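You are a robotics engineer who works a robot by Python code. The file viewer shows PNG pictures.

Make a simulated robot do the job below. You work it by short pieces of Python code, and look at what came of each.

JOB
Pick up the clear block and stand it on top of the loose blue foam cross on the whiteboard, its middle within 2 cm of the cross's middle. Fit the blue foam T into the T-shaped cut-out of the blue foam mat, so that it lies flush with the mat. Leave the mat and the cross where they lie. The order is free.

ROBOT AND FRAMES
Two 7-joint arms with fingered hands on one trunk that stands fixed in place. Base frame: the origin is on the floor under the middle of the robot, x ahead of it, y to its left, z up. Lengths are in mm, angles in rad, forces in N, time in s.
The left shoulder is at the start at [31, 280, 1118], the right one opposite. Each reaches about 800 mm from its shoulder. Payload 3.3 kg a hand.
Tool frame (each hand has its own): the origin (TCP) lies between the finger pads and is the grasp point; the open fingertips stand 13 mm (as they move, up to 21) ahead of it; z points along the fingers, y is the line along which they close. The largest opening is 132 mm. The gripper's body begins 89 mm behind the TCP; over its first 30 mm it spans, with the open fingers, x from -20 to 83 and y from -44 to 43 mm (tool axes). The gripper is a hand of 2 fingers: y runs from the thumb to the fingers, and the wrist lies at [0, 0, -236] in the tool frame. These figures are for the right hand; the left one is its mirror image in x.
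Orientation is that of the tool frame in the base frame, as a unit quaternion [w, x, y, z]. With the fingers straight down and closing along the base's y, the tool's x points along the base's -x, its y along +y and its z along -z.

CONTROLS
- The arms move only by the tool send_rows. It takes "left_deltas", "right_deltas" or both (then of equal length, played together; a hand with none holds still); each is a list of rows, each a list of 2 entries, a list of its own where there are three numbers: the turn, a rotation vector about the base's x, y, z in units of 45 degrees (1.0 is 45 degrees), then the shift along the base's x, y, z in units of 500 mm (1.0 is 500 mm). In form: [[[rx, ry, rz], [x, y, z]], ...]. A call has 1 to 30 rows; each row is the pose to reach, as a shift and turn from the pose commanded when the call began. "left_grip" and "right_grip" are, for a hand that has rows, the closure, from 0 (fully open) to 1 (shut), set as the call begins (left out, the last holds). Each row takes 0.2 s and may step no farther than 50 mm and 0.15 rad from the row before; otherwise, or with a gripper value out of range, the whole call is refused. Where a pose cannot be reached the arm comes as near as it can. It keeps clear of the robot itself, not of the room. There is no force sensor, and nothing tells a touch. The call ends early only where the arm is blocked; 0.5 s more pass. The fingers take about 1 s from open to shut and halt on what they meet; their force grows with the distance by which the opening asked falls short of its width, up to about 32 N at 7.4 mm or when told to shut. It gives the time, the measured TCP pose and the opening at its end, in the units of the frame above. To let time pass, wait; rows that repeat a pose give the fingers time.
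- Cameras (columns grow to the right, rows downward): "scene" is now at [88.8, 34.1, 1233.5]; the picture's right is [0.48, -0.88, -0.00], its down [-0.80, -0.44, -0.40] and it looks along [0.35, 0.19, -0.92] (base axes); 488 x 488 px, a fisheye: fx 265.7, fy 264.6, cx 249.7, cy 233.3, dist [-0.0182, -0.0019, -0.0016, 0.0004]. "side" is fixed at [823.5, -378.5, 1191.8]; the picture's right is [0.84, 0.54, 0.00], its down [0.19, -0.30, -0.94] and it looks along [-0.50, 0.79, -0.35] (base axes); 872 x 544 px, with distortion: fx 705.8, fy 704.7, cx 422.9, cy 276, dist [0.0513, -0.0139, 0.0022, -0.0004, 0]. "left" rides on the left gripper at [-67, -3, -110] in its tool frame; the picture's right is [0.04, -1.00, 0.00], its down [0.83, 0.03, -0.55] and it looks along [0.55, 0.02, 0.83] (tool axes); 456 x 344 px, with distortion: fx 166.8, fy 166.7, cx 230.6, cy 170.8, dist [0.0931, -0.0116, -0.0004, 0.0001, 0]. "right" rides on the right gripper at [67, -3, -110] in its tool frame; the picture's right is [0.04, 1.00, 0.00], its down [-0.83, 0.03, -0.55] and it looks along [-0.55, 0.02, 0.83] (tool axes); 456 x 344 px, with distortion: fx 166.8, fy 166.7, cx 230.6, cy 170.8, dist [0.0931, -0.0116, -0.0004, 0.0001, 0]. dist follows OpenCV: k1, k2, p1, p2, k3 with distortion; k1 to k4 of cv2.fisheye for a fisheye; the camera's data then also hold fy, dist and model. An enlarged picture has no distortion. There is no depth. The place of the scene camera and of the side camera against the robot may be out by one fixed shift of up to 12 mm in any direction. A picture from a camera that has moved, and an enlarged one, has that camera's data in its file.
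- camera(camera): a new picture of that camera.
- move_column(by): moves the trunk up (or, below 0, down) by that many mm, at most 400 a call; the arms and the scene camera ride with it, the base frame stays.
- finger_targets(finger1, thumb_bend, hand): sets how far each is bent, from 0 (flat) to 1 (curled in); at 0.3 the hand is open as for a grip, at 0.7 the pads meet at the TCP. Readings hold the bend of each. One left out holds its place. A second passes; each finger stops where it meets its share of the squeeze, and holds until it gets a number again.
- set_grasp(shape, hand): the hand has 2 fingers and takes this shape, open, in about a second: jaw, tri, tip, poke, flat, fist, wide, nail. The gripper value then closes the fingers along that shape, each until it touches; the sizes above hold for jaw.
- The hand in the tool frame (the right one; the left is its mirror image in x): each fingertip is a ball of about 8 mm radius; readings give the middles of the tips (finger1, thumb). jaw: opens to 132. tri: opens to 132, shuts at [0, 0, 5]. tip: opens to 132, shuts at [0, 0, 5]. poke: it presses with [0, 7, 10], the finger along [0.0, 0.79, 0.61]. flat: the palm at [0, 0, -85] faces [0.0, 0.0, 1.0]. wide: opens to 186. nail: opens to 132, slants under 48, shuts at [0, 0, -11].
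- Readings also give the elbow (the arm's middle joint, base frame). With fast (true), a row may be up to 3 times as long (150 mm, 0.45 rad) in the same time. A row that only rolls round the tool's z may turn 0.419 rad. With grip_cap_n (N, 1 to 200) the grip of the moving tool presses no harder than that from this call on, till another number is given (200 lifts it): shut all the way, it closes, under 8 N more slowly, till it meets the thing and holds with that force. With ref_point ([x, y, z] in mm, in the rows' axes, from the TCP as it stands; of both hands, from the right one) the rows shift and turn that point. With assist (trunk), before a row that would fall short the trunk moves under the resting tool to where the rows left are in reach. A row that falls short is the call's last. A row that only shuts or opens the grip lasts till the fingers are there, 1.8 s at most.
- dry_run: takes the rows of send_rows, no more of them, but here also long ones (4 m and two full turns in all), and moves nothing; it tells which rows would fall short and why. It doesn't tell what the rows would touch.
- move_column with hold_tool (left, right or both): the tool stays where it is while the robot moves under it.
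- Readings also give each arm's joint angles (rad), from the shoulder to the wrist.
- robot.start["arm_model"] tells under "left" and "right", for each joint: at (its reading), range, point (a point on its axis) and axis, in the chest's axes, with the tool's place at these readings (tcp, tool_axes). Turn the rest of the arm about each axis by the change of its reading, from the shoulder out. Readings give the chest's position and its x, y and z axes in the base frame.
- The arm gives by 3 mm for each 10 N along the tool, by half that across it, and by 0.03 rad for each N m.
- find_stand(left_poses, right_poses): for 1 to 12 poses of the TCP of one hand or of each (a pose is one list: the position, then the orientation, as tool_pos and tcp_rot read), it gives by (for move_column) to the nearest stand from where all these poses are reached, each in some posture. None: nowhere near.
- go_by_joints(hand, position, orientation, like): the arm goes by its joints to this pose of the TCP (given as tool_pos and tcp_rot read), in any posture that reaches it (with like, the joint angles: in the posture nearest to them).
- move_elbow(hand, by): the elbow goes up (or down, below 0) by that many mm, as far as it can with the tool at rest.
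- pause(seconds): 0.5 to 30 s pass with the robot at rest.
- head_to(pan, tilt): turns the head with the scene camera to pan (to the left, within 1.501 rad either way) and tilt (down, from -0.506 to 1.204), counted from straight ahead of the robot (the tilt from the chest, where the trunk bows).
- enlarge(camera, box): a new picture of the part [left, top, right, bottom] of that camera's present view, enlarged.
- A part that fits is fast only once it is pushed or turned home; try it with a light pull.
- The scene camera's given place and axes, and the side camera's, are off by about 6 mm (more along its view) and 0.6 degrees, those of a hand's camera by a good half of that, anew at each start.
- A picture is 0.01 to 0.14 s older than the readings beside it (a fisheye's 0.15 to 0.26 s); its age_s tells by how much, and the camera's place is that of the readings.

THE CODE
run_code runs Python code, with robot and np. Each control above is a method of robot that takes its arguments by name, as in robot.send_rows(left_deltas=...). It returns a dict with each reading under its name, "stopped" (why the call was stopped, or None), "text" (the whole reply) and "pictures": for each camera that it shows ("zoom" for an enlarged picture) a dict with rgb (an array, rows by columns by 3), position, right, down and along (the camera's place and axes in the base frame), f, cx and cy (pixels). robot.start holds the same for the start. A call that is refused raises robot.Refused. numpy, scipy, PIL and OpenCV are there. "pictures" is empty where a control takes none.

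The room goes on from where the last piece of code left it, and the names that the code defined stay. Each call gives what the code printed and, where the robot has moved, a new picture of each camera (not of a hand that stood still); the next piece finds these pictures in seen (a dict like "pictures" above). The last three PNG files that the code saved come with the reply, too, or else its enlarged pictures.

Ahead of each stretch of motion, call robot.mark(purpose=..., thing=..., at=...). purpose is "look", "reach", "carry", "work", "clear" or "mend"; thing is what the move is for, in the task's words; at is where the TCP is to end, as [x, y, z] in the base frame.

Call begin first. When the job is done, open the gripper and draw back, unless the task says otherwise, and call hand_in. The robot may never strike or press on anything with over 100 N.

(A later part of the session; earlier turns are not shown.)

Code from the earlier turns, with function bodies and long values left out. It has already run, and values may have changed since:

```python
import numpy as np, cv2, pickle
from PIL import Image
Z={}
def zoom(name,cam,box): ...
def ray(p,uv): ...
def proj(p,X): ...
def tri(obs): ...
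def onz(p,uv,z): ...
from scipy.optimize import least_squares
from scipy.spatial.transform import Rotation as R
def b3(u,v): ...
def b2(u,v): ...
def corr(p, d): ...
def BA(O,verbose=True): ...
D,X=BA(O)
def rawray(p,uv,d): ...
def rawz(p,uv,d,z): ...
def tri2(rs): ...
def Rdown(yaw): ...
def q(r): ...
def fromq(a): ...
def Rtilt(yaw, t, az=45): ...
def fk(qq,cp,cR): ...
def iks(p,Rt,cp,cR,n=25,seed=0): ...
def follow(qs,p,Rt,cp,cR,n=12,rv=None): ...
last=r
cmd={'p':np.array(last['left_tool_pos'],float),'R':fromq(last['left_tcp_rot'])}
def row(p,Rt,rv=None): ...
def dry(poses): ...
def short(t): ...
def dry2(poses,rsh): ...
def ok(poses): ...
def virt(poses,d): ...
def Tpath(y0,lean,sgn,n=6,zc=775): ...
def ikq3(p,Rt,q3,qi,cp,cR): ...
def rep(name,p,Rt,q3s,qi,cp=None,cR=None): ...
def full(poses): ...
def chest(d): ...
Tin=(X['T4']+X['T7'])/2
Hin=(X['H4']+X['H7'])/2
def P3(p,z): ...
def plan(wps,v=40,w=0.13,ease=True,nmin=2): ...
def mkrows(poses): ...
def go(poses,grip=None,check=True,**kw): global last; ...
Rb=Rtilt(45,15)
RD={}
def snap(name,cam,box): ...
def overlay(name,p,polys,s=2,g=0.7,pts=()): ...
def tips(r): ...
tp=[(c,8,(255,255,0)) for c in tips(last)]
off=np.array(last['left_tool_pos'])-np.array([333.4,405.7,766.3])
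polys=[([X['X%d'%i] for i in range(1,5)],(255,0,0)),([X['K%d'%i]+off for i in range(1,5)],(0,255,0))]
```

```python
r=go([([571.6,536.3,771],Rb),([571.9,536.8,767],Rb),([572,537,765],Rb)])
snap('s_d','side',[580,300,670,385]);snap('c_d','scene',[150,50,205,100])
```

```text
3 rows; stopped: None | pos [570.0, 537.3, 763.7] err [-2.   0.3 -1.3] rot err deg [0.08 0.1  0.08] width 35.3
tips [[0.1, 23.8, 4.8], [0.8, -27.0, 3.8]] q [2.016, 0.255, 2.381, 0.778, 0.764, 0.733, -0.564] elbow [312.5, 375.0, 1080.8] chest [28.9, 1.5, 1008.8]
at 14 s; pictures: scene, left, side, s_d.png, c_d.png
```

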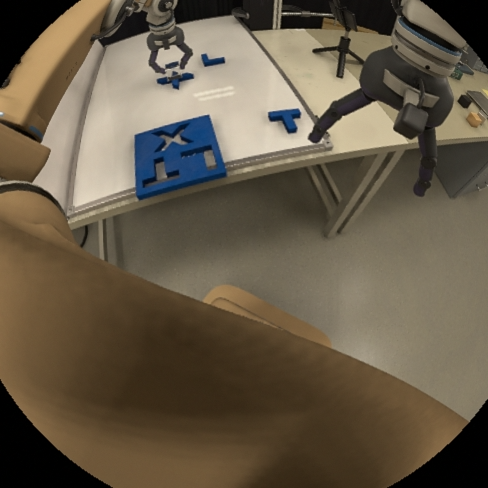

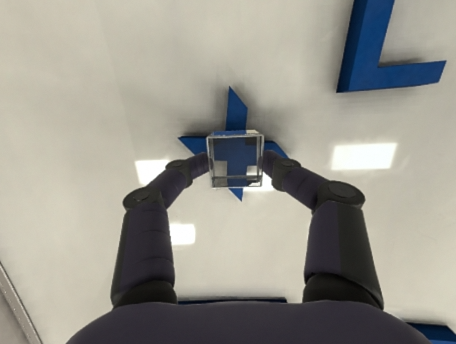

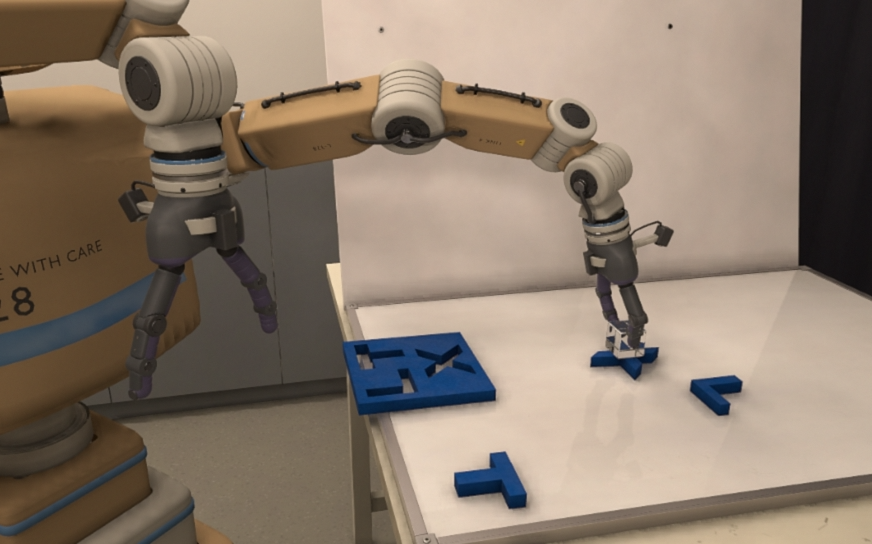

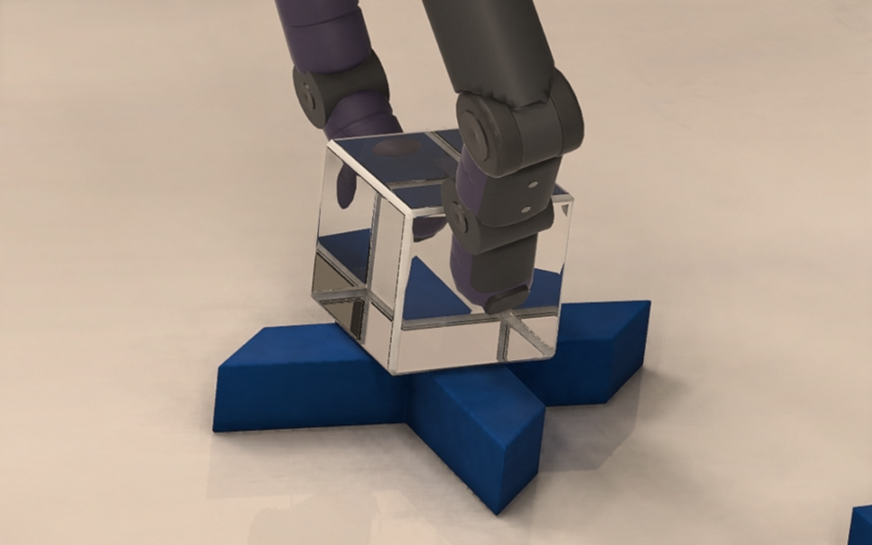

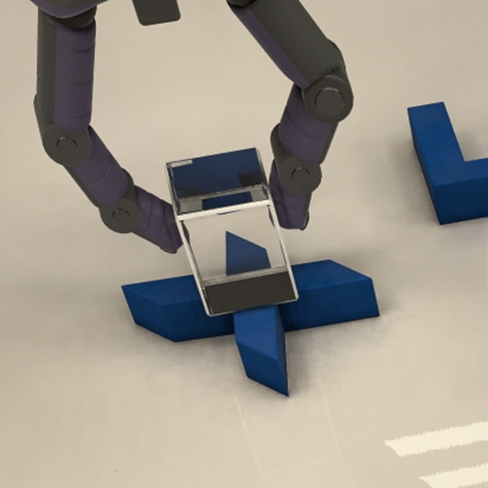

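```python
def tric(obs):
    return tri2([ray(corr(Z[n],D[n[0]]),uv) for n,uv in obs.items()])
k2=tric(dict(s_d=(394,376),c_d=(299,301)));k1=tric(dict(s_d=(311,297),c_d=(208,317)));print(k1,k2)
if max(k1[2],k2[2])<736.3:
    robot.mark(purpose="clear",thing="clear block",at=[530,480,815])
    r=go([(cmd['p'].copy(),Rb)],grip=0.5,check=False)
    print(last['left_gripper_width'])
```

```text
[544.95 534.7  735.7 ] [572.88 507.25 735.45]
1 rows; stopped: None | pos [570.2, 537.2, 763.9] err [-1.8  0.2 -1.1] rot err deg [0.08 0.1  0.08] width 65.7
tips [[-0.6, 40.5, 5.2], [-0.3, -42.0, 5.0]] q [2.016, 0.257, 2.382, 0.775, 0.764, 0.735, -0.564] elbow [311.7, 372.7, 1077.4] chest [28.8, 1.5, 1008.8]
65.7
at 15 s; pictures: scene, left, side
```

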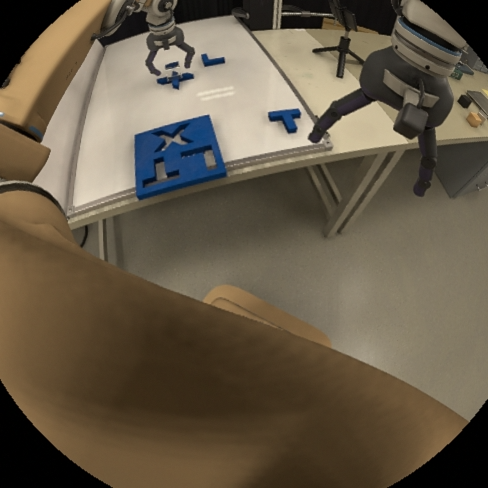

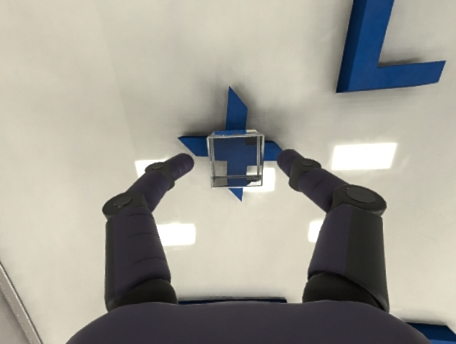

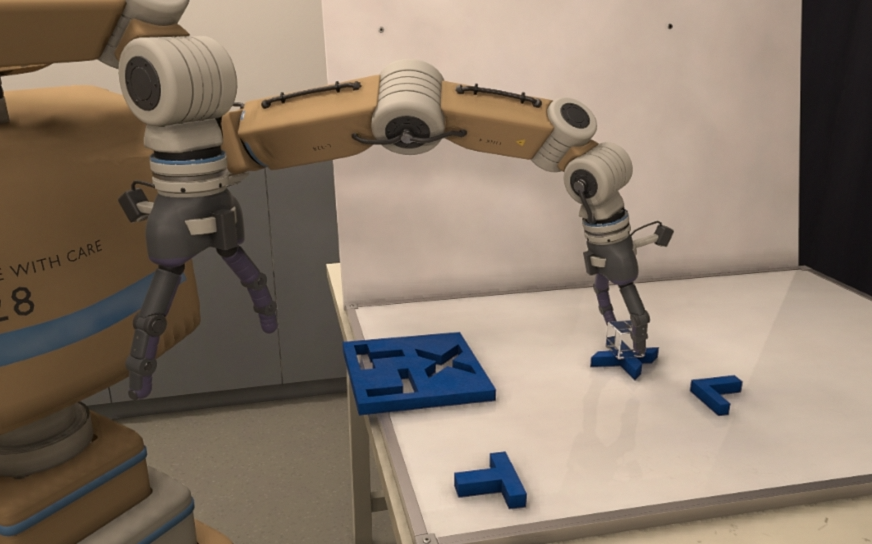

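```python
robot.mark(purpose="clear",thing="clear block",at=[570,537,844])
r=robot.move_column(by=80);last=r;print(r['text'])
cmd={'p':np.array(last['left_tool_pos'],float),'R':fromq(last['left_tcp_rot'])}
cpN=np.array(last['chest position']);cRN=np.array(last['chest axes']).T
snap('s_e','side',[580,300,670,385]);snap('c_Te','scene',[255,105,315,165]);snap('c_cute','scene',[145,160,205,220]);snap('c_mate','scene',[140,120,245,220]);snap('c_Xe','scene',[155,70,210,120])
```

```text
time: 16.3
left_tool_pos: [570.8, 534.5, 843.9]
left_tcp_rot: [0.119, -0.38, 0.916, 0.051]
left_gripper_width: 65.7
left_shape: jaw
left_bend: [0.5, 0.5]
left_fingertips: [[-0.6, 40.5, 5.2], [-0.3, -42.0, 5.0]]
left_joint angles: [1.892, 0.326, 2.398, 0.539, 0.869, 0.826, -0.421]
left_elbow: [300.6, 394.3, 1134.2]
right_tool_pos: [346.8, 1.8, 982.3]
right_tcp_rot: [0.002, -0.001, 1.0, 0.0]
right_gripper_width: 131.7
right_shape: jaw
right_bend: [0.3, 0.3]
right_fingertips: [[-0.6, 73.9, 4.8], [-0.7, -74.3, 5.0]]
right_joint angles: [2.363, -0.209, -1.723, 1.321, -1.457, 0.754, 1.518]
right_elbow: [246.7, -193.1, 1269.5]
trunk travel left (down, up): [-370.0, 391.0]
chest position: [19.7, 2.5, 1086.9]
chest axes: [[0.9974, -0.0001, -0.0714], [0.0, 1.0, -0.0021], [0.0714, 0.0021, 0.9974]]
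head pan, tilt: [0.504, 1.157]
at 16 s; pictures: scene, right, left, side, c_cute.png, c_mate.png, c_Xe.png
```

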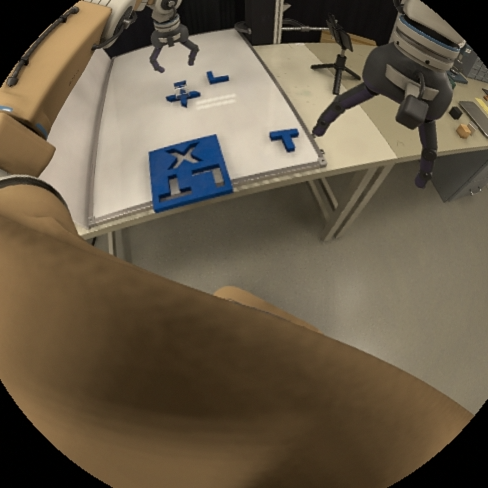

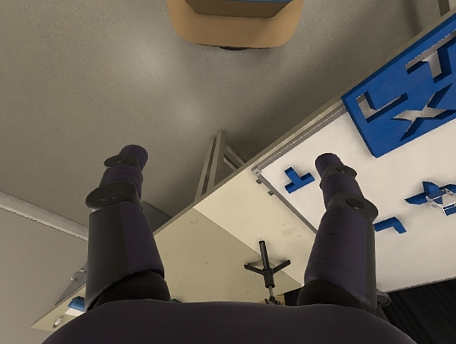

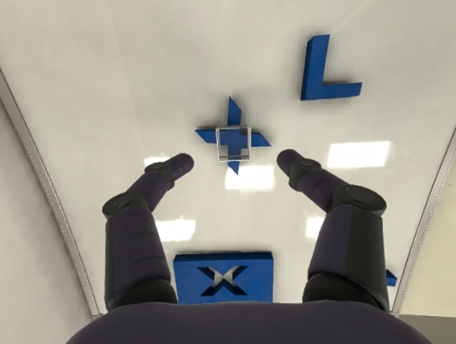

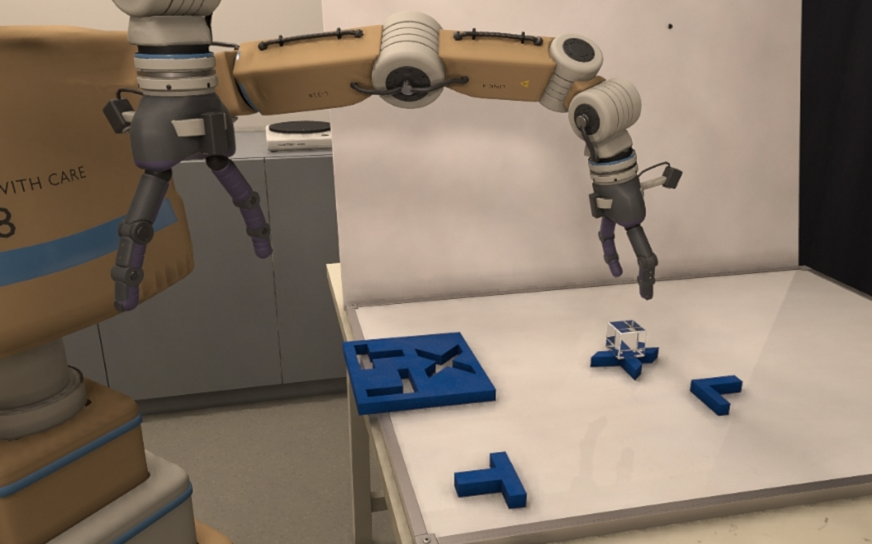

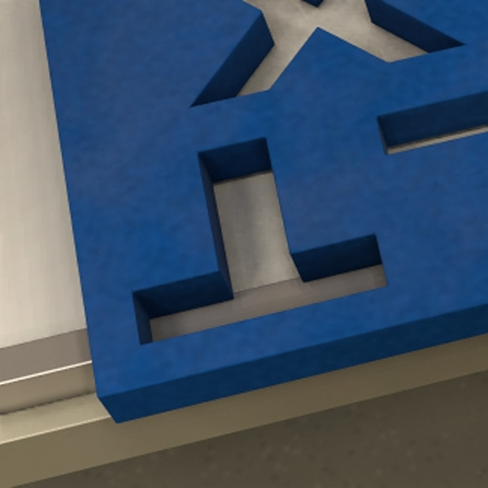

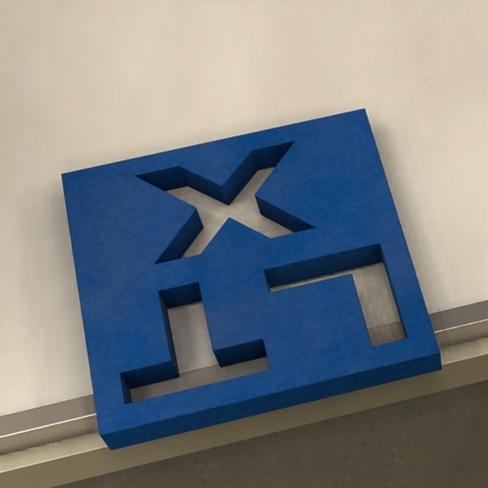

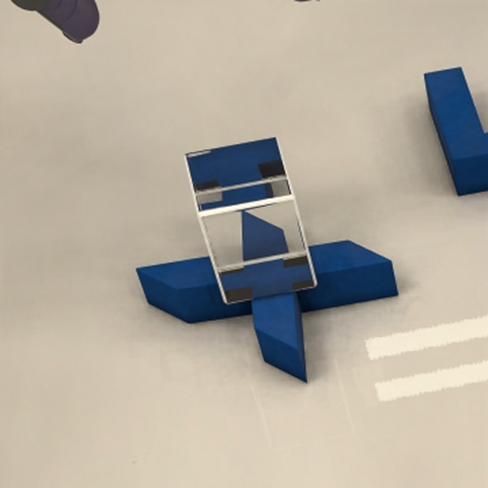

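```python
from scipy.ndimage import map_coordinates, gaussian_filter
def Tpoly(bw,bh,sw,sl): # local: origin at middle of inner corners, +x along the stem; order as 1..8
    return np.array([[-bh,bw/2,0],[-bh,-bw/2,0],[0,-bw/2,0],[0,-sw/2,0],[sl,-sw/2,0],[sl,sw/2,0],[0,sw/2,0],[0,bw/2,0]],float)
def edgepts(p,A,B,rng=5,n=14,t0=.12,t1=.88,minc=1.5):
    if 'sm' not in p: p['sm']=[gaussian_filter(np.sqrt(p['rgb'][...,c].astype(float)/255)*255,0.9) for c in range(3)]
    a,b=proj(p,A),proj(p,B);d=(b-a);L=np.linalg.norm(d);d/=L;nn=np.array([-d[1],d[0]]);out=[]
    ss=np.arange(-rng,rng+.01,.25);H,W=p['rgb'].shape[:2]
    for t in np.linspace(t0,t1,n):
        c=a+(b-a)*t
        if not(rng+3<c[0]<W-rng-4 and rng+3<c[1]<H-rng-4): continue
        prof=np.zeros((3,len(ss)))
        for k in(-1.5,0,1.5):
            xy=c+k*d+ss[:,None]*nn
            prof+=np.array([map_coordinates(im,[xy[:,1],xy[:,0]],order=1) for im in p['sm']])/3
        g=np.linalg.norm(np.gradient(prof,.25,axis=1),axis=0);i=int(np.argmax(g))
        if 2<i<len(ss)-3 and g[i]>minc:
            lo=i;hi=i
            while lo>0 and g[lo-1]>0.6*g[i]:lo-=1
            while hi<len(ss)-1 and g[hi+1]>0.6*g[i]:hi+=1
            w=g[lo:hi+1]-0.6*g[i];out.append(c+nn*(ss[lo:hi+1]@w/w.sum()))
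    return np.array(out).reshape(-1,2)
def ldist(p,A,B,pts):
    a,b=proj(p,A),proj(p,B);d=(b-a)/np.linalg.norm(b-a);return (pts-a)@np.array([-d[1],d[0]])
def place(P,x): return R.from_euler('xyz',[x[4],x[5],x[3]],degrees=True).apply(P)+x[:3]
def fitT(views,x0,dims0,free_dims=True,edges=range(8),free=(0,1,2,3),rngs=(5,3,2.5)):
    x=np.array(x0,float);dm=np.array(dims0,float);free=list(free)
    for rng in rngs:
        W=place(Tpoly(*dm),x);E=[(p,i,edgepts(p,W[i],W[(i+1)%8],rng)) for p in views for i in edges]
        def f(v):
            xx=x.copy();xx[free]=v[:len(free)];W=place(Tpoly(*(v[len(free):] if free_dims else dm)),xx)
            return np.concatenate([ldist(p,W[i],W[(i+1)%8],e) for p,i,e in E])
        s=least_squares(f,np.r_[x[free],dm] if free_dims else x[free],loss='soft_l1',f_scale=.4);x[free]=s.x[:len(free)]
        if free_dims: dm=s.x[len(free):]
    return x,dm,float(np.median(np.abs(s.fun)))
V=lambda *ns:[corr(Z[n],D[n[0]]) for n in ns]
xT0=[Tin[0],Tin[1],734,223,0,0];xH0=[Hin[0],Hin[1],735.9,45,0,0.7]
for ns in (['s_T'],['c_T'],['c_T2'],['c_Te'],['r_T']): print(ns,*fitT(V(*ns),xT0,[73.5,18,20.7,45.8],free=(0,1,3)))
for ns in (['s_cut'],['c_cut'],['c_cute'],['c_mat2'],['l_cut'],['l_b'],['r_mat']): print(ns,*fitT(V(*ns),xH0,[75.4,19.8,22.2,45.9],free=(0,1,3),rngs=(6,4,2.5)))
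```

```text
['s_T'] [549.98 188.65 734.   222.99   0.     0.  ] [73.92 18.17 20.03 46.22] 0.29164478148326
['c_T'] [550.27 188.93 734.   223.08   0.     0.  ] [73.71 18.12 20.16 46.5 ] 0.04658180426530427
['c_T2'] [550.08 188.7  734.   223.07   0.     0.  ] [73.79 18.14 20.16 46.67] 0.05112772727180581
['c_Te'] [549.35 188.44 734.   223.08   0.     0.  ] [73.45 18.05 20.06 46.36] 0.055694818342059284
['r_T'] [550.01 188.67 734.   222.47   0.     0.  ] [74.22 18.23 21.69 46.6 ] 0.20081500518360185
['s_cut'] [278.65 330.04 735.9   45.07   0.     0.7 ] [76.17 19.71 22.1  46.06] 0.130288618227742
['c_cut'] [278.95 330.03 735.9   44.98   0.     0.7 ] [75.55 19.74 21.85 46.14] 0.0605347039481149
['c_cute'] [278.88 329.22 735.9   44.96   0.     0.7 ] [75.35 19.68 21.82 45.99] 0.07852948962538073
['c_mat2'] [278.71 330.03 735.9   44.96   0.     0.7 ] [75.56 19.78 21.88 46.15] 0.06859009635892521
['l_cut'] [279.77 329.42 735.9   44.89   0.     0.7 ] [73.56 20.05 20.04 46.15] 0.06930237418345372
['l_b'] [279.93 329.88 735.9   45.48   0.     0.7 ] [75.2  19.83 20.13 46.22] 0.4836694745224971
['r_mat'] [279.01 329.73 735.9   44.91   0.     0.7 ] [75.89 19.88 22.13 46.29] 0.04236709766011862
at 16 s; pictures: none, as the robot has not moved
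```

```python
Tin=np.array([550.1,188.7,734]);uT=np.array([np.cos(np.radians(223.07)),np.sin(np.radians(223.07)),0])
pT=Tin+14*uT;RT=Rdown(-136.93);print(pT)
ps=plan([([528,455,838],Rtilt(5,8)),([515,350,815],Rtilt(-50,2)),([530,250,792],Rdown(-102)),(P3(pT,765),RT)],w=0.145)
print(len(ps),robot.dry_run(left_deltas=mkrows(ps+[(P3(pT,736),RT)]))['text'])
robot.mark(purpose="reach",thing="blue foam T",at=P3(pT,736))
r=go(ps,grip=0.64)
```

```text
[539.87 179.14 734.  ]
25 every row is in reach
left fingertips at the last pose, as now bent (base frame): [[567.0, 150.0, 732.0], [511.0, 211.0, 733.0]]
25 rows; stopped: None | pos [540.5, 181.4, 766.7] err [0.63 2.26 1.7 ] rot err deg [0.09 0.4  0.  ] width 47.9
tips [[0.3, 32.0, 5.9], [-0.7, -31.7, 4.9]] q [1.681, -0.199, 2.466, 0.377, 1.204, 0.831, -2.707] elbow [323.5, 239.1, 1079.8] chest [19.2, 1.3, 1089.7]
at 22 s; pictures: scene, left, side
```

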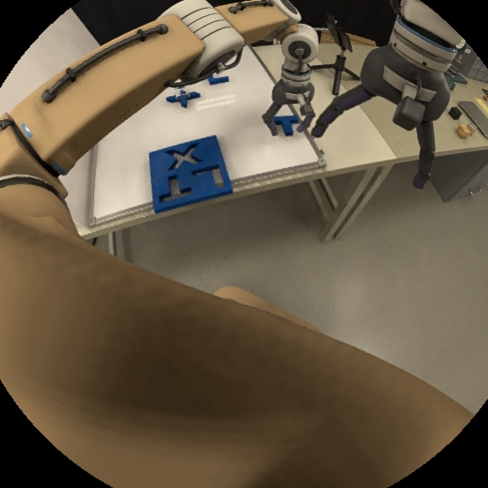

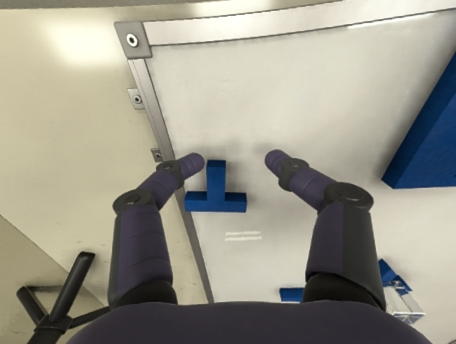

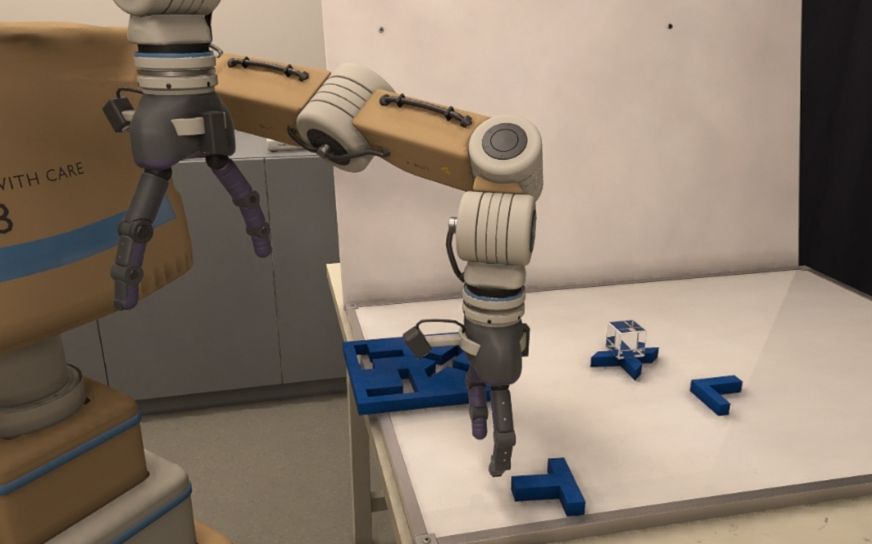

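```python
snap('s_f','side',[470,430,600,530]);snap('l_g','left',[160,135,300,240]);snap('c_f','scene',[255,92,320,157]);snap('r_f','right',[260,145,340,225]);snap('c_cutf','scene',[145,160,205,220]);snap('s_Xf','side',[580,300,760,420])
for n in ['s_f','l_g','c_f']:
    overlay('o_'+n,corr(Z[n],D[n[0]]),[(place(Tpoly(73.7,18.1,20.15,46.4),[550.1,188.7,734,223.07,0,0]),(255,0,0))],1 if n[0]=='s' else 2,pts=[(c,8,(255,255,0)) for c in tips(last)])
```

```text
at 22 s; pictures: o_s_f.png, o_l_g.png, o_c_f.png
```

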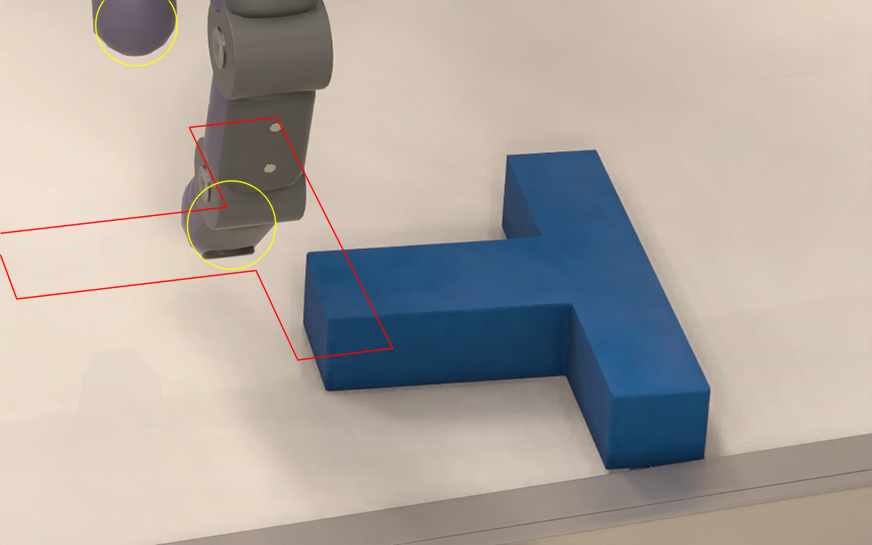

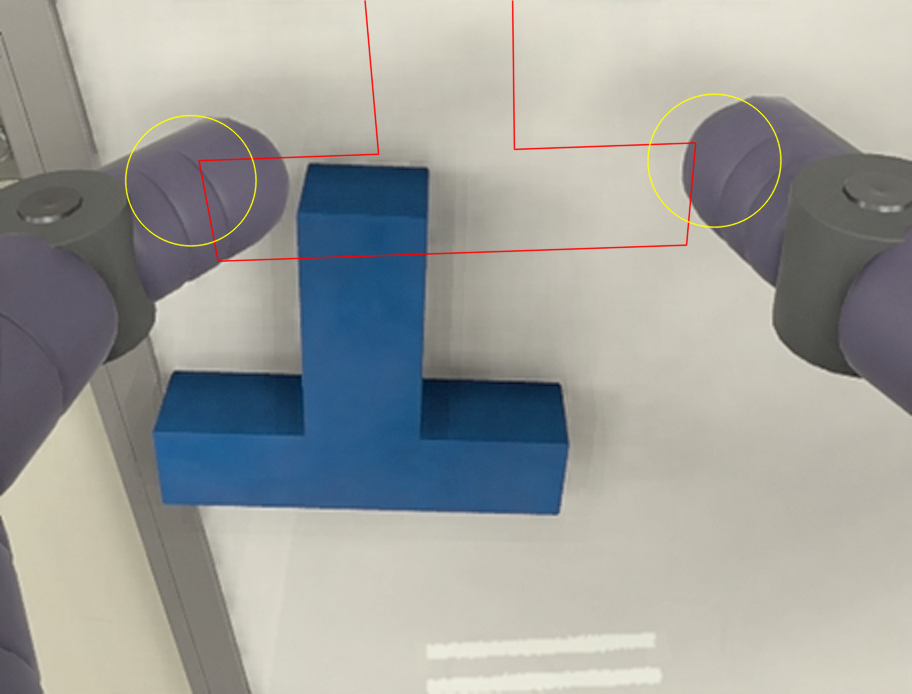

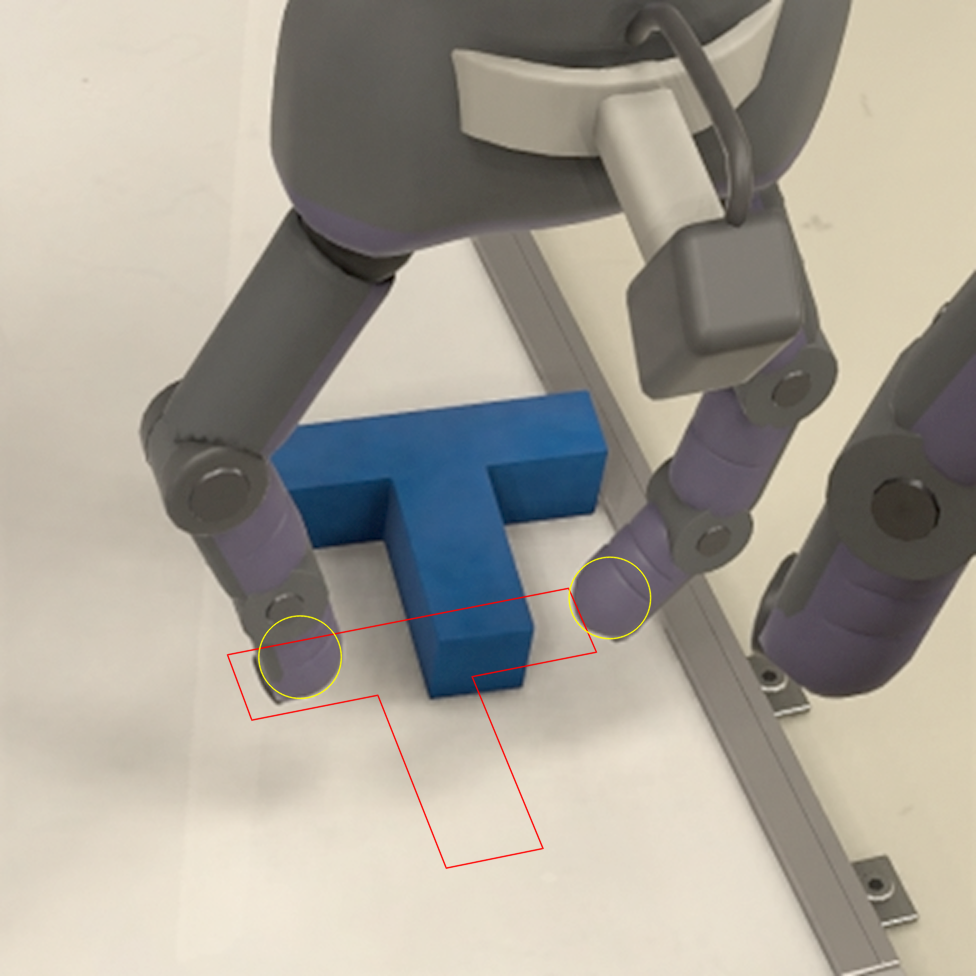

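```python
ps_=corr(Z['s_f'],D['s'])
a=onz(ps_,(539,238),734);b=onz(ps_,(574,303),734);e1=onz(ps_,(307,253),734);e2=onz(ps_,(330,318),734)
o=(a+b)/2;d=(e1+e2)/2-o;xT1=[o[0],o[1],734,np.degrees(np.arctan2(d[1],d[0]))%360,0,0];print(xT1)
DT=[73.7,18.1,20.15,46.4];DH=[75.5,19.75,21.85,46.1]
for ns in (['s_f'],['c_f'],['l_g']): print(ns,*fitT(V(*ns),xT1,DT,free_dims=False,free=(0,1,3),rngs=(12,6,3) if ns[0][0]=='l' else (6,4,2.5)))
print('hole',*fitT(V('c_cutf'),xH0,DH,free_dims=False,free=(0,1,3)))
for n in ['l_a','l_c','l_d','l_g']:
    Rm=fromq(RD[n]['left_tcp_rot']);print(n,Rm.inv().apply(Z[n]['position']-np.array(RD[n]['left_tool_pos'])),Rm.inv().apply(Z[n]['along'])*100,Rm.inv().apply(Z[n]['right'])*100)
print(last['text'])
for n in ['r_f','s_Xf']: Image.fromarray(Z[n]['rgb']).save(n+'_.png')
```

```text
[np.float64(604.9579871145353), np.float64(211.79293580839482), 734, np.float64(218.12236916913264), 0, 0]
['s_f'] [605.02 212.   734.   218.1    0.     0.  ] [73.7  18.1  20.15 46.4 ] 0.27586649845173117
['c_f'] [605.28 212.08 734.   218.03   0.     0.  ] [73.7  18.1  20.15 46.4 ] 0.15633822324838437
['l_g'] [603.35 214.72 734.   218.2    0.     0.  ] [73.7  18.1  20.15 46.4 ] 0.16844260953398046
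hole [278.89 329.94 735.9   44.97   0.     0.7 ] [75.5  19.75 21.85 46.1 ] 0.09517528507162634
l_a [ -66.75   -2.05 -109.53] [55.25  2.28 83.31] [  4.05 -99.93   0.05]
l_c [ -66.1    -4.17 -109.29] [55.29  2.36 83.29] [  4.18 -99.91   0.06]
l_d [ -67.68   -3.52 -109.33] [55.2   2.25 83.36] [  4.14 -99.91  -0.04]
l_g [ -66.64   -3.66 -110.11] [55.3   2.14 83.28] [  3.88 -99.93  -0.01]
time: 22.4
left_tool_pos: [540.5, 181.4, 766.7]
left_tcp_rot: [-0.002, 0.93, 0.367, -0.003]
left_gripper_width: 47.9
left_shape: jaw
left_bend: [0.56, 0.55]
left_fingertips: [[0.3, 32.0, 5.9], [-0.7, -31.7, 4.9]]
left_joint angles: [1.681, -0.199, 2.466, 0.377, 1.204, 0.831, -2.707]
left_elbow: [323.5, 239.1, 1079.8]
right_tool_pos: [346.2, 2.3, 981.1]
right_tcp_rot: [0.001, -0.001, 1.0, 0.0]
right_gripper_width: 131.7
right_shape: jaw
right_bend: [0.3, 0.3]
right_fingertips: [[-0.6, 73.9, 4.8], [-0.7, -74.3, 5.0]]
right_joint angles: [2.353, -0.215, -1.724, 1.319, -1.454, 0.749, 1.522]
right_elbow: [245.0, -190.6, 1271.4]
left joints allow a turn about the tool's z of: [0.349, -5.934]
trunk travel left (down, up): [-370.0, 391.0]
chest position: [19.2, 1.3, 1089.7]
chest axes: [[0.9976, -0.0001, -0.0692], [0.0, 1.0, -0.0008], [0.0692, 0.0008, 0.9976]]
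head pan, tilt: [0.504, 1.157]
at 22 s; pictures: r_f_.png, s_Xf_.png
```

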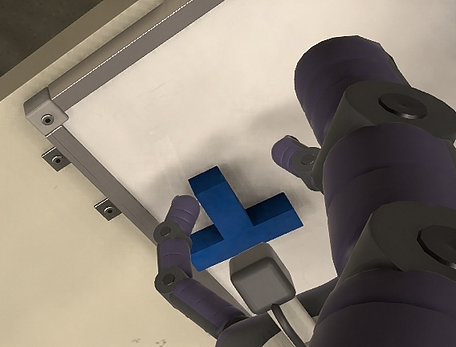

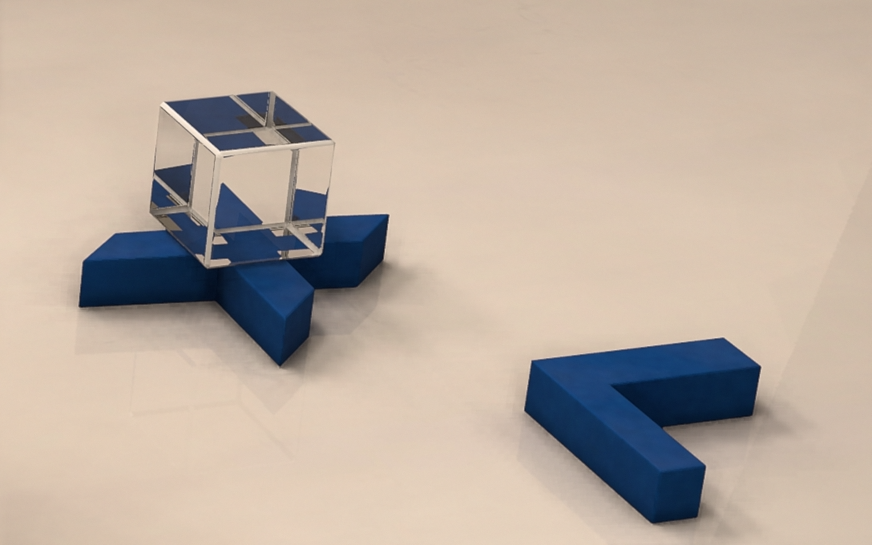

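```python
cpN=np.array(last['chest position']);cRN=np.array(last['chest axes']).T
hT=218.07;Tin=np.array([605.1,212.0,734]);uT=np.array([np.cos(np.radians(hT)),np.sin(np.radians(hT)),0])
def graspT(s,lean,zb=731.5):
    Rg=Rtilt(hT-360,lean,hT-180);b=Tin+s*uT;b[2]=zb
    return b-Rg.apply([0,-0.5,5.0]),Rg
for s in (14,22):
  for lean in (10,12,13,14,15,16,18):
    p,Rg=graspT(s,lean)
    x,e,P=ikq3(p,Rg,2.56,np.array([1.7,-.2,2.5,.5,1.2,.8,-2.7]),cpN,cRN)
    print(s,lean,p,x,round(e,1),full([(p+[0,0,24],Rg),(p,Rg),(p+[0,0,25],Rg)]))
```

```text
14 10 [593.7  202.44 736.42] [ 1.59 -0.2   2.56  0.33  0.74  0.91 -3.12] 2.9 2:joint 3, 7 at its end  25.0/0.0
14 12 [593.57 202.33 736.39] [ 1.65 -0.27  2.56  0.5   0.65  0.84 -3.21] 0.0 ok
14 13 [593.5  202.28 736.37] [ 1.68 -0.3   2.56  0.59  0.6   0.79 -3.25] 0.0 ok
14 14 [593.43 202.23 736.35] [ 1.7  -0.33  2.56  0.65  0.56  0.76 -3.28] 0.0 ok
14 15 [593.37 202.18 736.33] [ 1.71 -0.36  2.56  0.7   0.53  0.73 -3.3 ] 0.0 ok
14 16 [593.3  202.12 736.31] [ 1.73 -0.38  2.56  0.74  0.5   0.7  -3.31] 0.0 ok
14 18 [593.17 202.02 736.26] [ 1.75 -0.42  2.56  0.81  0.45  0.66 -3.33] 0.0 ok
22 10 [587.41 197.51 736.42] [ 1.61 -0.23  2.56  0.38  0.74  0.9  -3.13] 0.0 ok
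22 12 [587.27 197.4  736.39] [ 1.69 -0.32  2.56  0.62  0.62  0.78 -3.24] 0.0 ok
22 13 [587.2  197.35 736.37] [ 1.71 -0.34  2.56  0.68  0.58  0.75 -3.26] 0.0 ok
22 14 [587.14 197.29 736.35] [ 1.73 -0.37  2.56  0.73  0.55  0.72 -3.28] 0.0 ok
22 15 [587.07 197.24 736.33] [ 1.74 -0.39  2.56  0.77  0.52  0.69 -3.3 ] 0.0 ok
22 16 [587.   197.19 736.31] [ 1.75 -0.41  2.56  0.81  0.5   0.67 -3.31] 0.0 ok
22 18 [586.87 197.09 736.26] [ 1.77 -0.45  2.56  0.87  0.45  0.63 -3.33] 0.0 ok
at 22 s; pictures: scene, side
```

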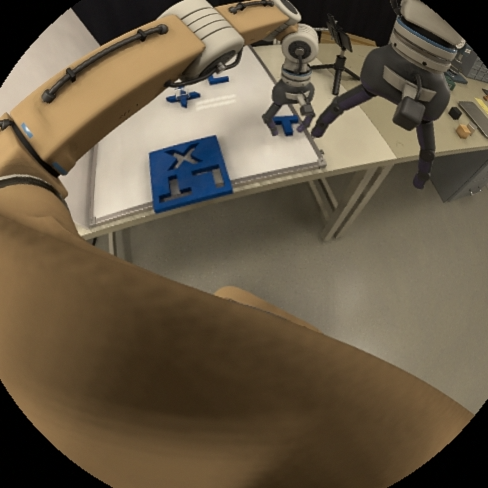

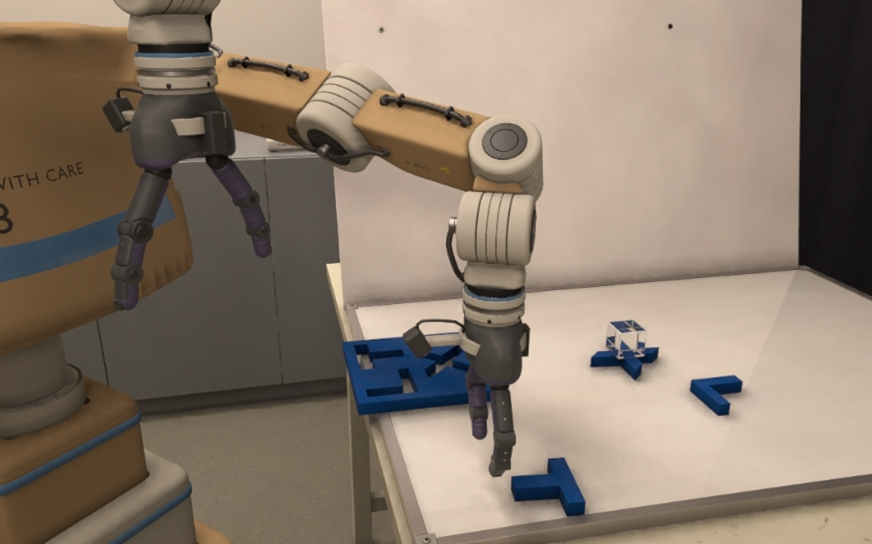

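```python
pg,Rg=graspT(15,14,731.3)
Hin=np.array([278.85,330.0,735.9]);hH=44.97;uH=np.array([np.cos(np.radians(hH)),np.sin(np.radians(hH)),0])
turn=hH+360-hT
def Rz(a): return R.from_euler('z',a,degrees=True)
pHg=Hin-0.75*uH+Rz(turn).apply(pg-Tin);print(pHg,turn)
def carry(zend=14): return [(pg+[-4,2,22],Rz(3)*Rg),([556,275,778],Rz(40)*Rg),([490,345,785],Rz(85)*Rg),([395,365,782],Rz(135)*Rg),([315,350,770],Rz(turn-8)*Rg),(pHg+[0,0,zend],Rz(turn)*Rg)]
app=[(pg+np.array([-12,-7,22]),Rtilt(hT-360,11.5,hT-180)),(pg,Rg)]
print(full(app+carry()+[(pHg,Rz(turn)*Rg)]))
robot.mark(purpose="reach",thing="blue foam T",at=list(map(float,pg)))
r=go(plan(app,v=22,w=0.08))
snap('s_g','side',[495,435,600,525]);snap('l_h','left',[160,110,310,230]);snap('c_g','scene',[262,98,317,153])
xT1=[605.1,212.0,734,218.07,0,0]
for n in ['s_g','l_h','c_g']:
    overlay('o_'+n,corr(Z[n],D[n[0]]),[(place(Tpoly(*DT),xT1),(255,0,0))],1 if n[0]=='s' else 2,pts=[(c,8,(255,255,0)) for c in tips(last)])
print(tips(last))
```

```text
[289.43 341.28 738.05] 186.90000000000003
8:body 22.0/4.136
6 rows; stopped: None | pos [592.9, 203.1, 738.3] err [0.25 1.49 2.15] rot err deg [-0.09  0.37 -0.09] width 47.9
tips [[0.3, 32.0, 5.9], [-0.7, -31.7, 4.9]] q [1.567, -0.227, 2.33, 0.26, 0.929, 0.806, -2.882] elbow [318.0, 236.5, 1052.3] chest [19.2, 1.3, 1089.7]
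[[613.91 178.93 732.55]
 [573.76 228.39 733.46]]
at 24 s; pictures: scene, left, side, o_s_g.png, o_l_h.png, o_c_g.png
```

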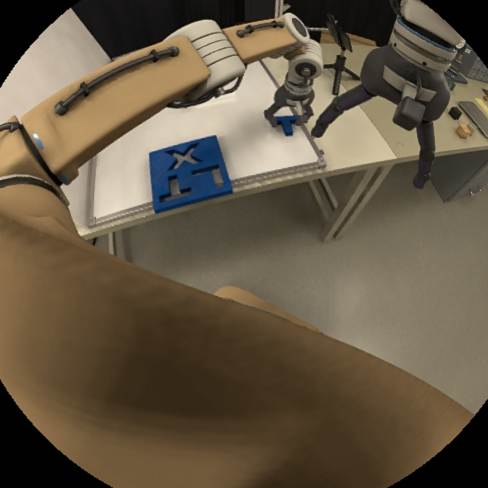

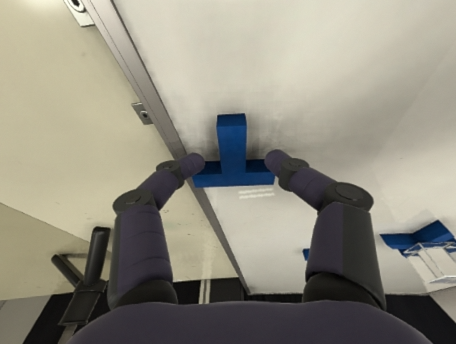

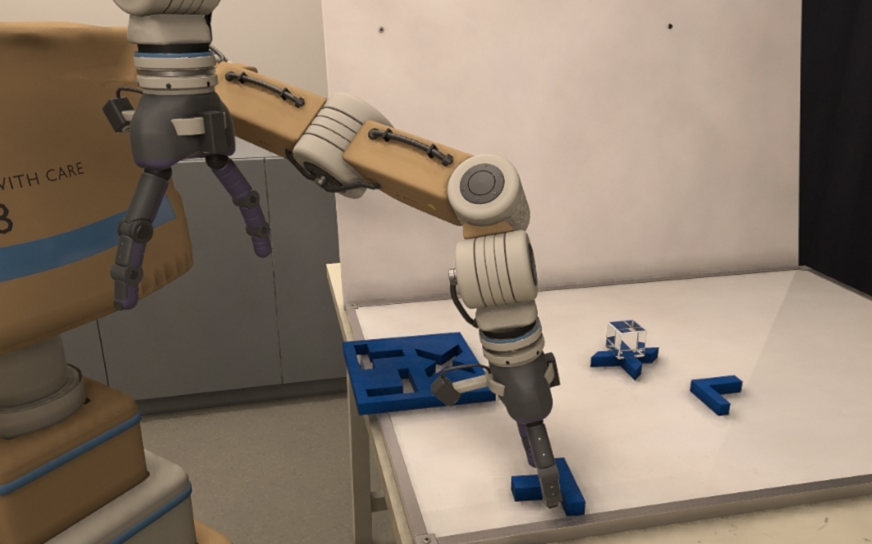

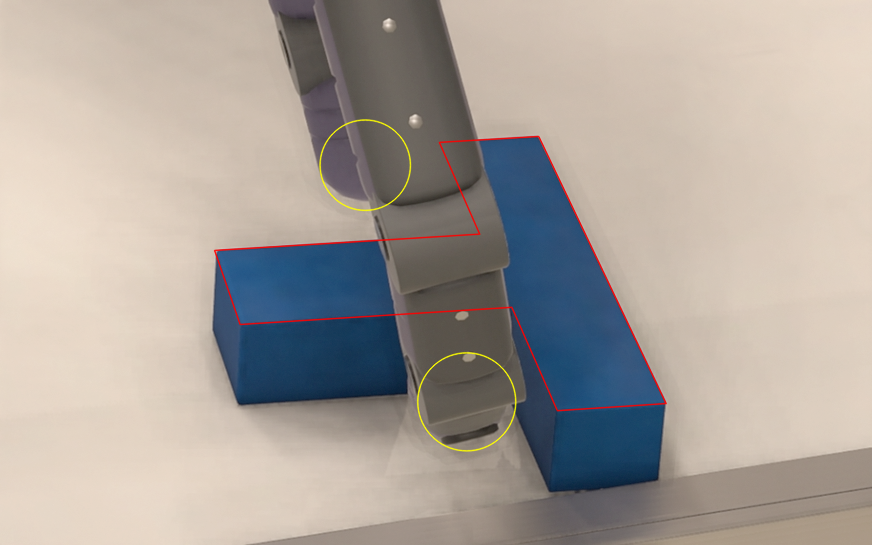

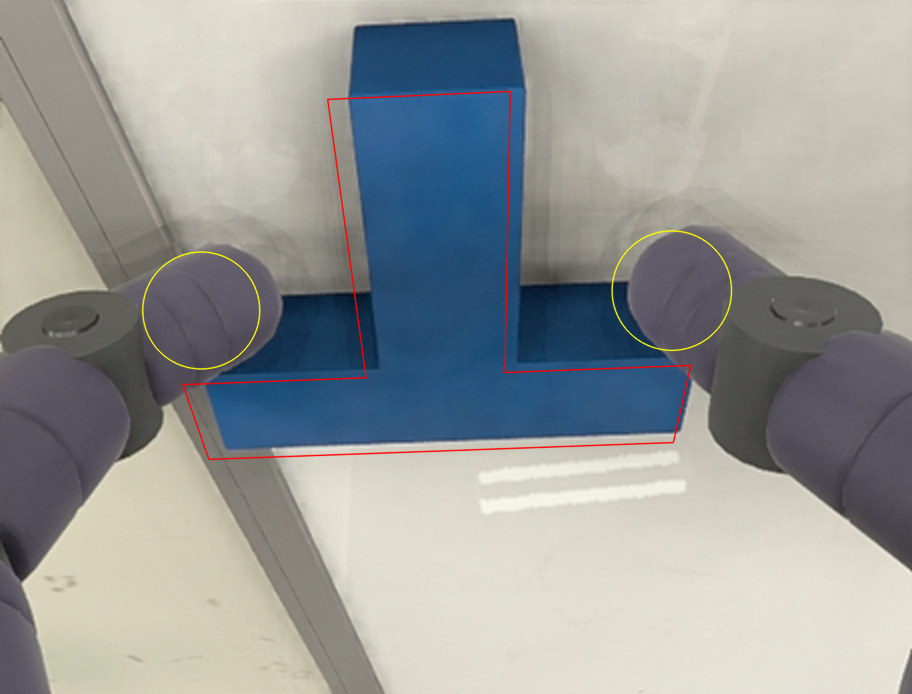

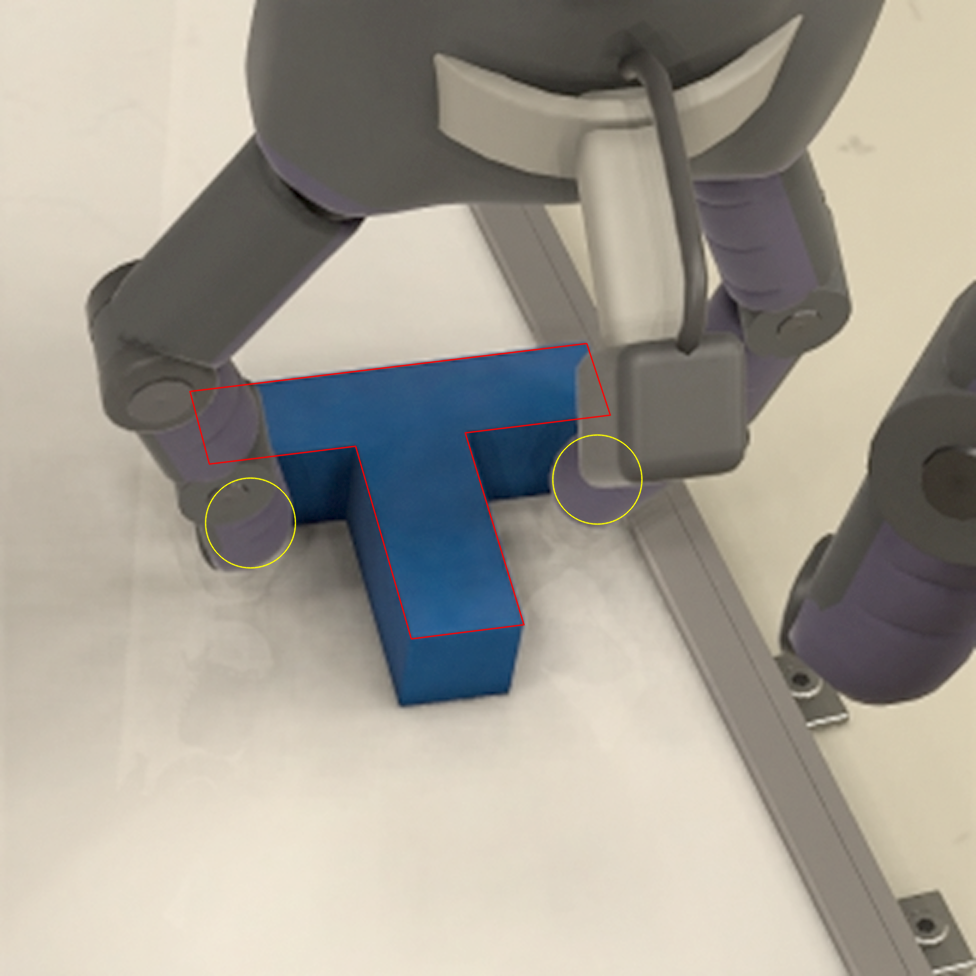

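```python
p2=cmd['p']+Rg.apply([0,1.2,0])+[0,0,-3.0]
r=go([(p2,Rg)])
r=go([(p2,Rg)],grip=1.0,grip_cap_n=8,check=False)
snap('s_h','side',[495,435,600,525]);snap('l_i','left',[175,100,295,200]);snap('c_h','scene',[262,98,317,153])
for n in ['s_h','l_i','c_h']:
    overlay('o_'+n,corr(Z[n],D[n[0]]),[(place(Tpoly(*DT),xT1),(255,0,0))],1 if n[0]=='s' else 2,pts=[(c,8,(255,255,0)) for c in tips(last)])
print(tips(last))
print(robot.dry_run(left_deltas=mkrows(carry()+[(pHg,Rz(turn)*Rg)]))['text'])
```

```text
1 rows; stopped: None | pos [593.6, 202.5, 733.2] err [0.21 1.83 0.05] rot err deg [-0.07  0.37 -0.19] width 47.9
tips [[0.3, 32.0, 5.9], [-0.7, -31.7, 4.9]] q [1.56, -0.229, 2.337, 0.262, 0.911, 0.808, -2.896] elbow [318.5, 235.8, 1051.5] chest [19.2, 1.3, 1089.7]
1 rows; stopped: None | pos [593.6, 202.5, 733.2] err [0.21 1.83 0.05] rot err deg [-0.09  0.37 -0.09] width 18.2
tips [[-0.1, 16.6, 4.7], [-0.2, -15.9, 4.0]] q [1.56, -0.229, 2.337, 0.262, 0.911, 0.808, -2.894] elbow [318.5, 235.8, 1051.5] chest [19.2, 1.3, 1089.7]
[[604.61 190.05 728.56]
 [584.4  215.5  729.31]]
every row is in reach
left fingertips at the last pose, as now bent (base frame): [[276.0, 354.0, 735.0], [300.0, 330.0, 736.0]]
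at 26 s; pictures: scene, left, side, o_s_h.png, o_l_i.png, o_c_h.png
```

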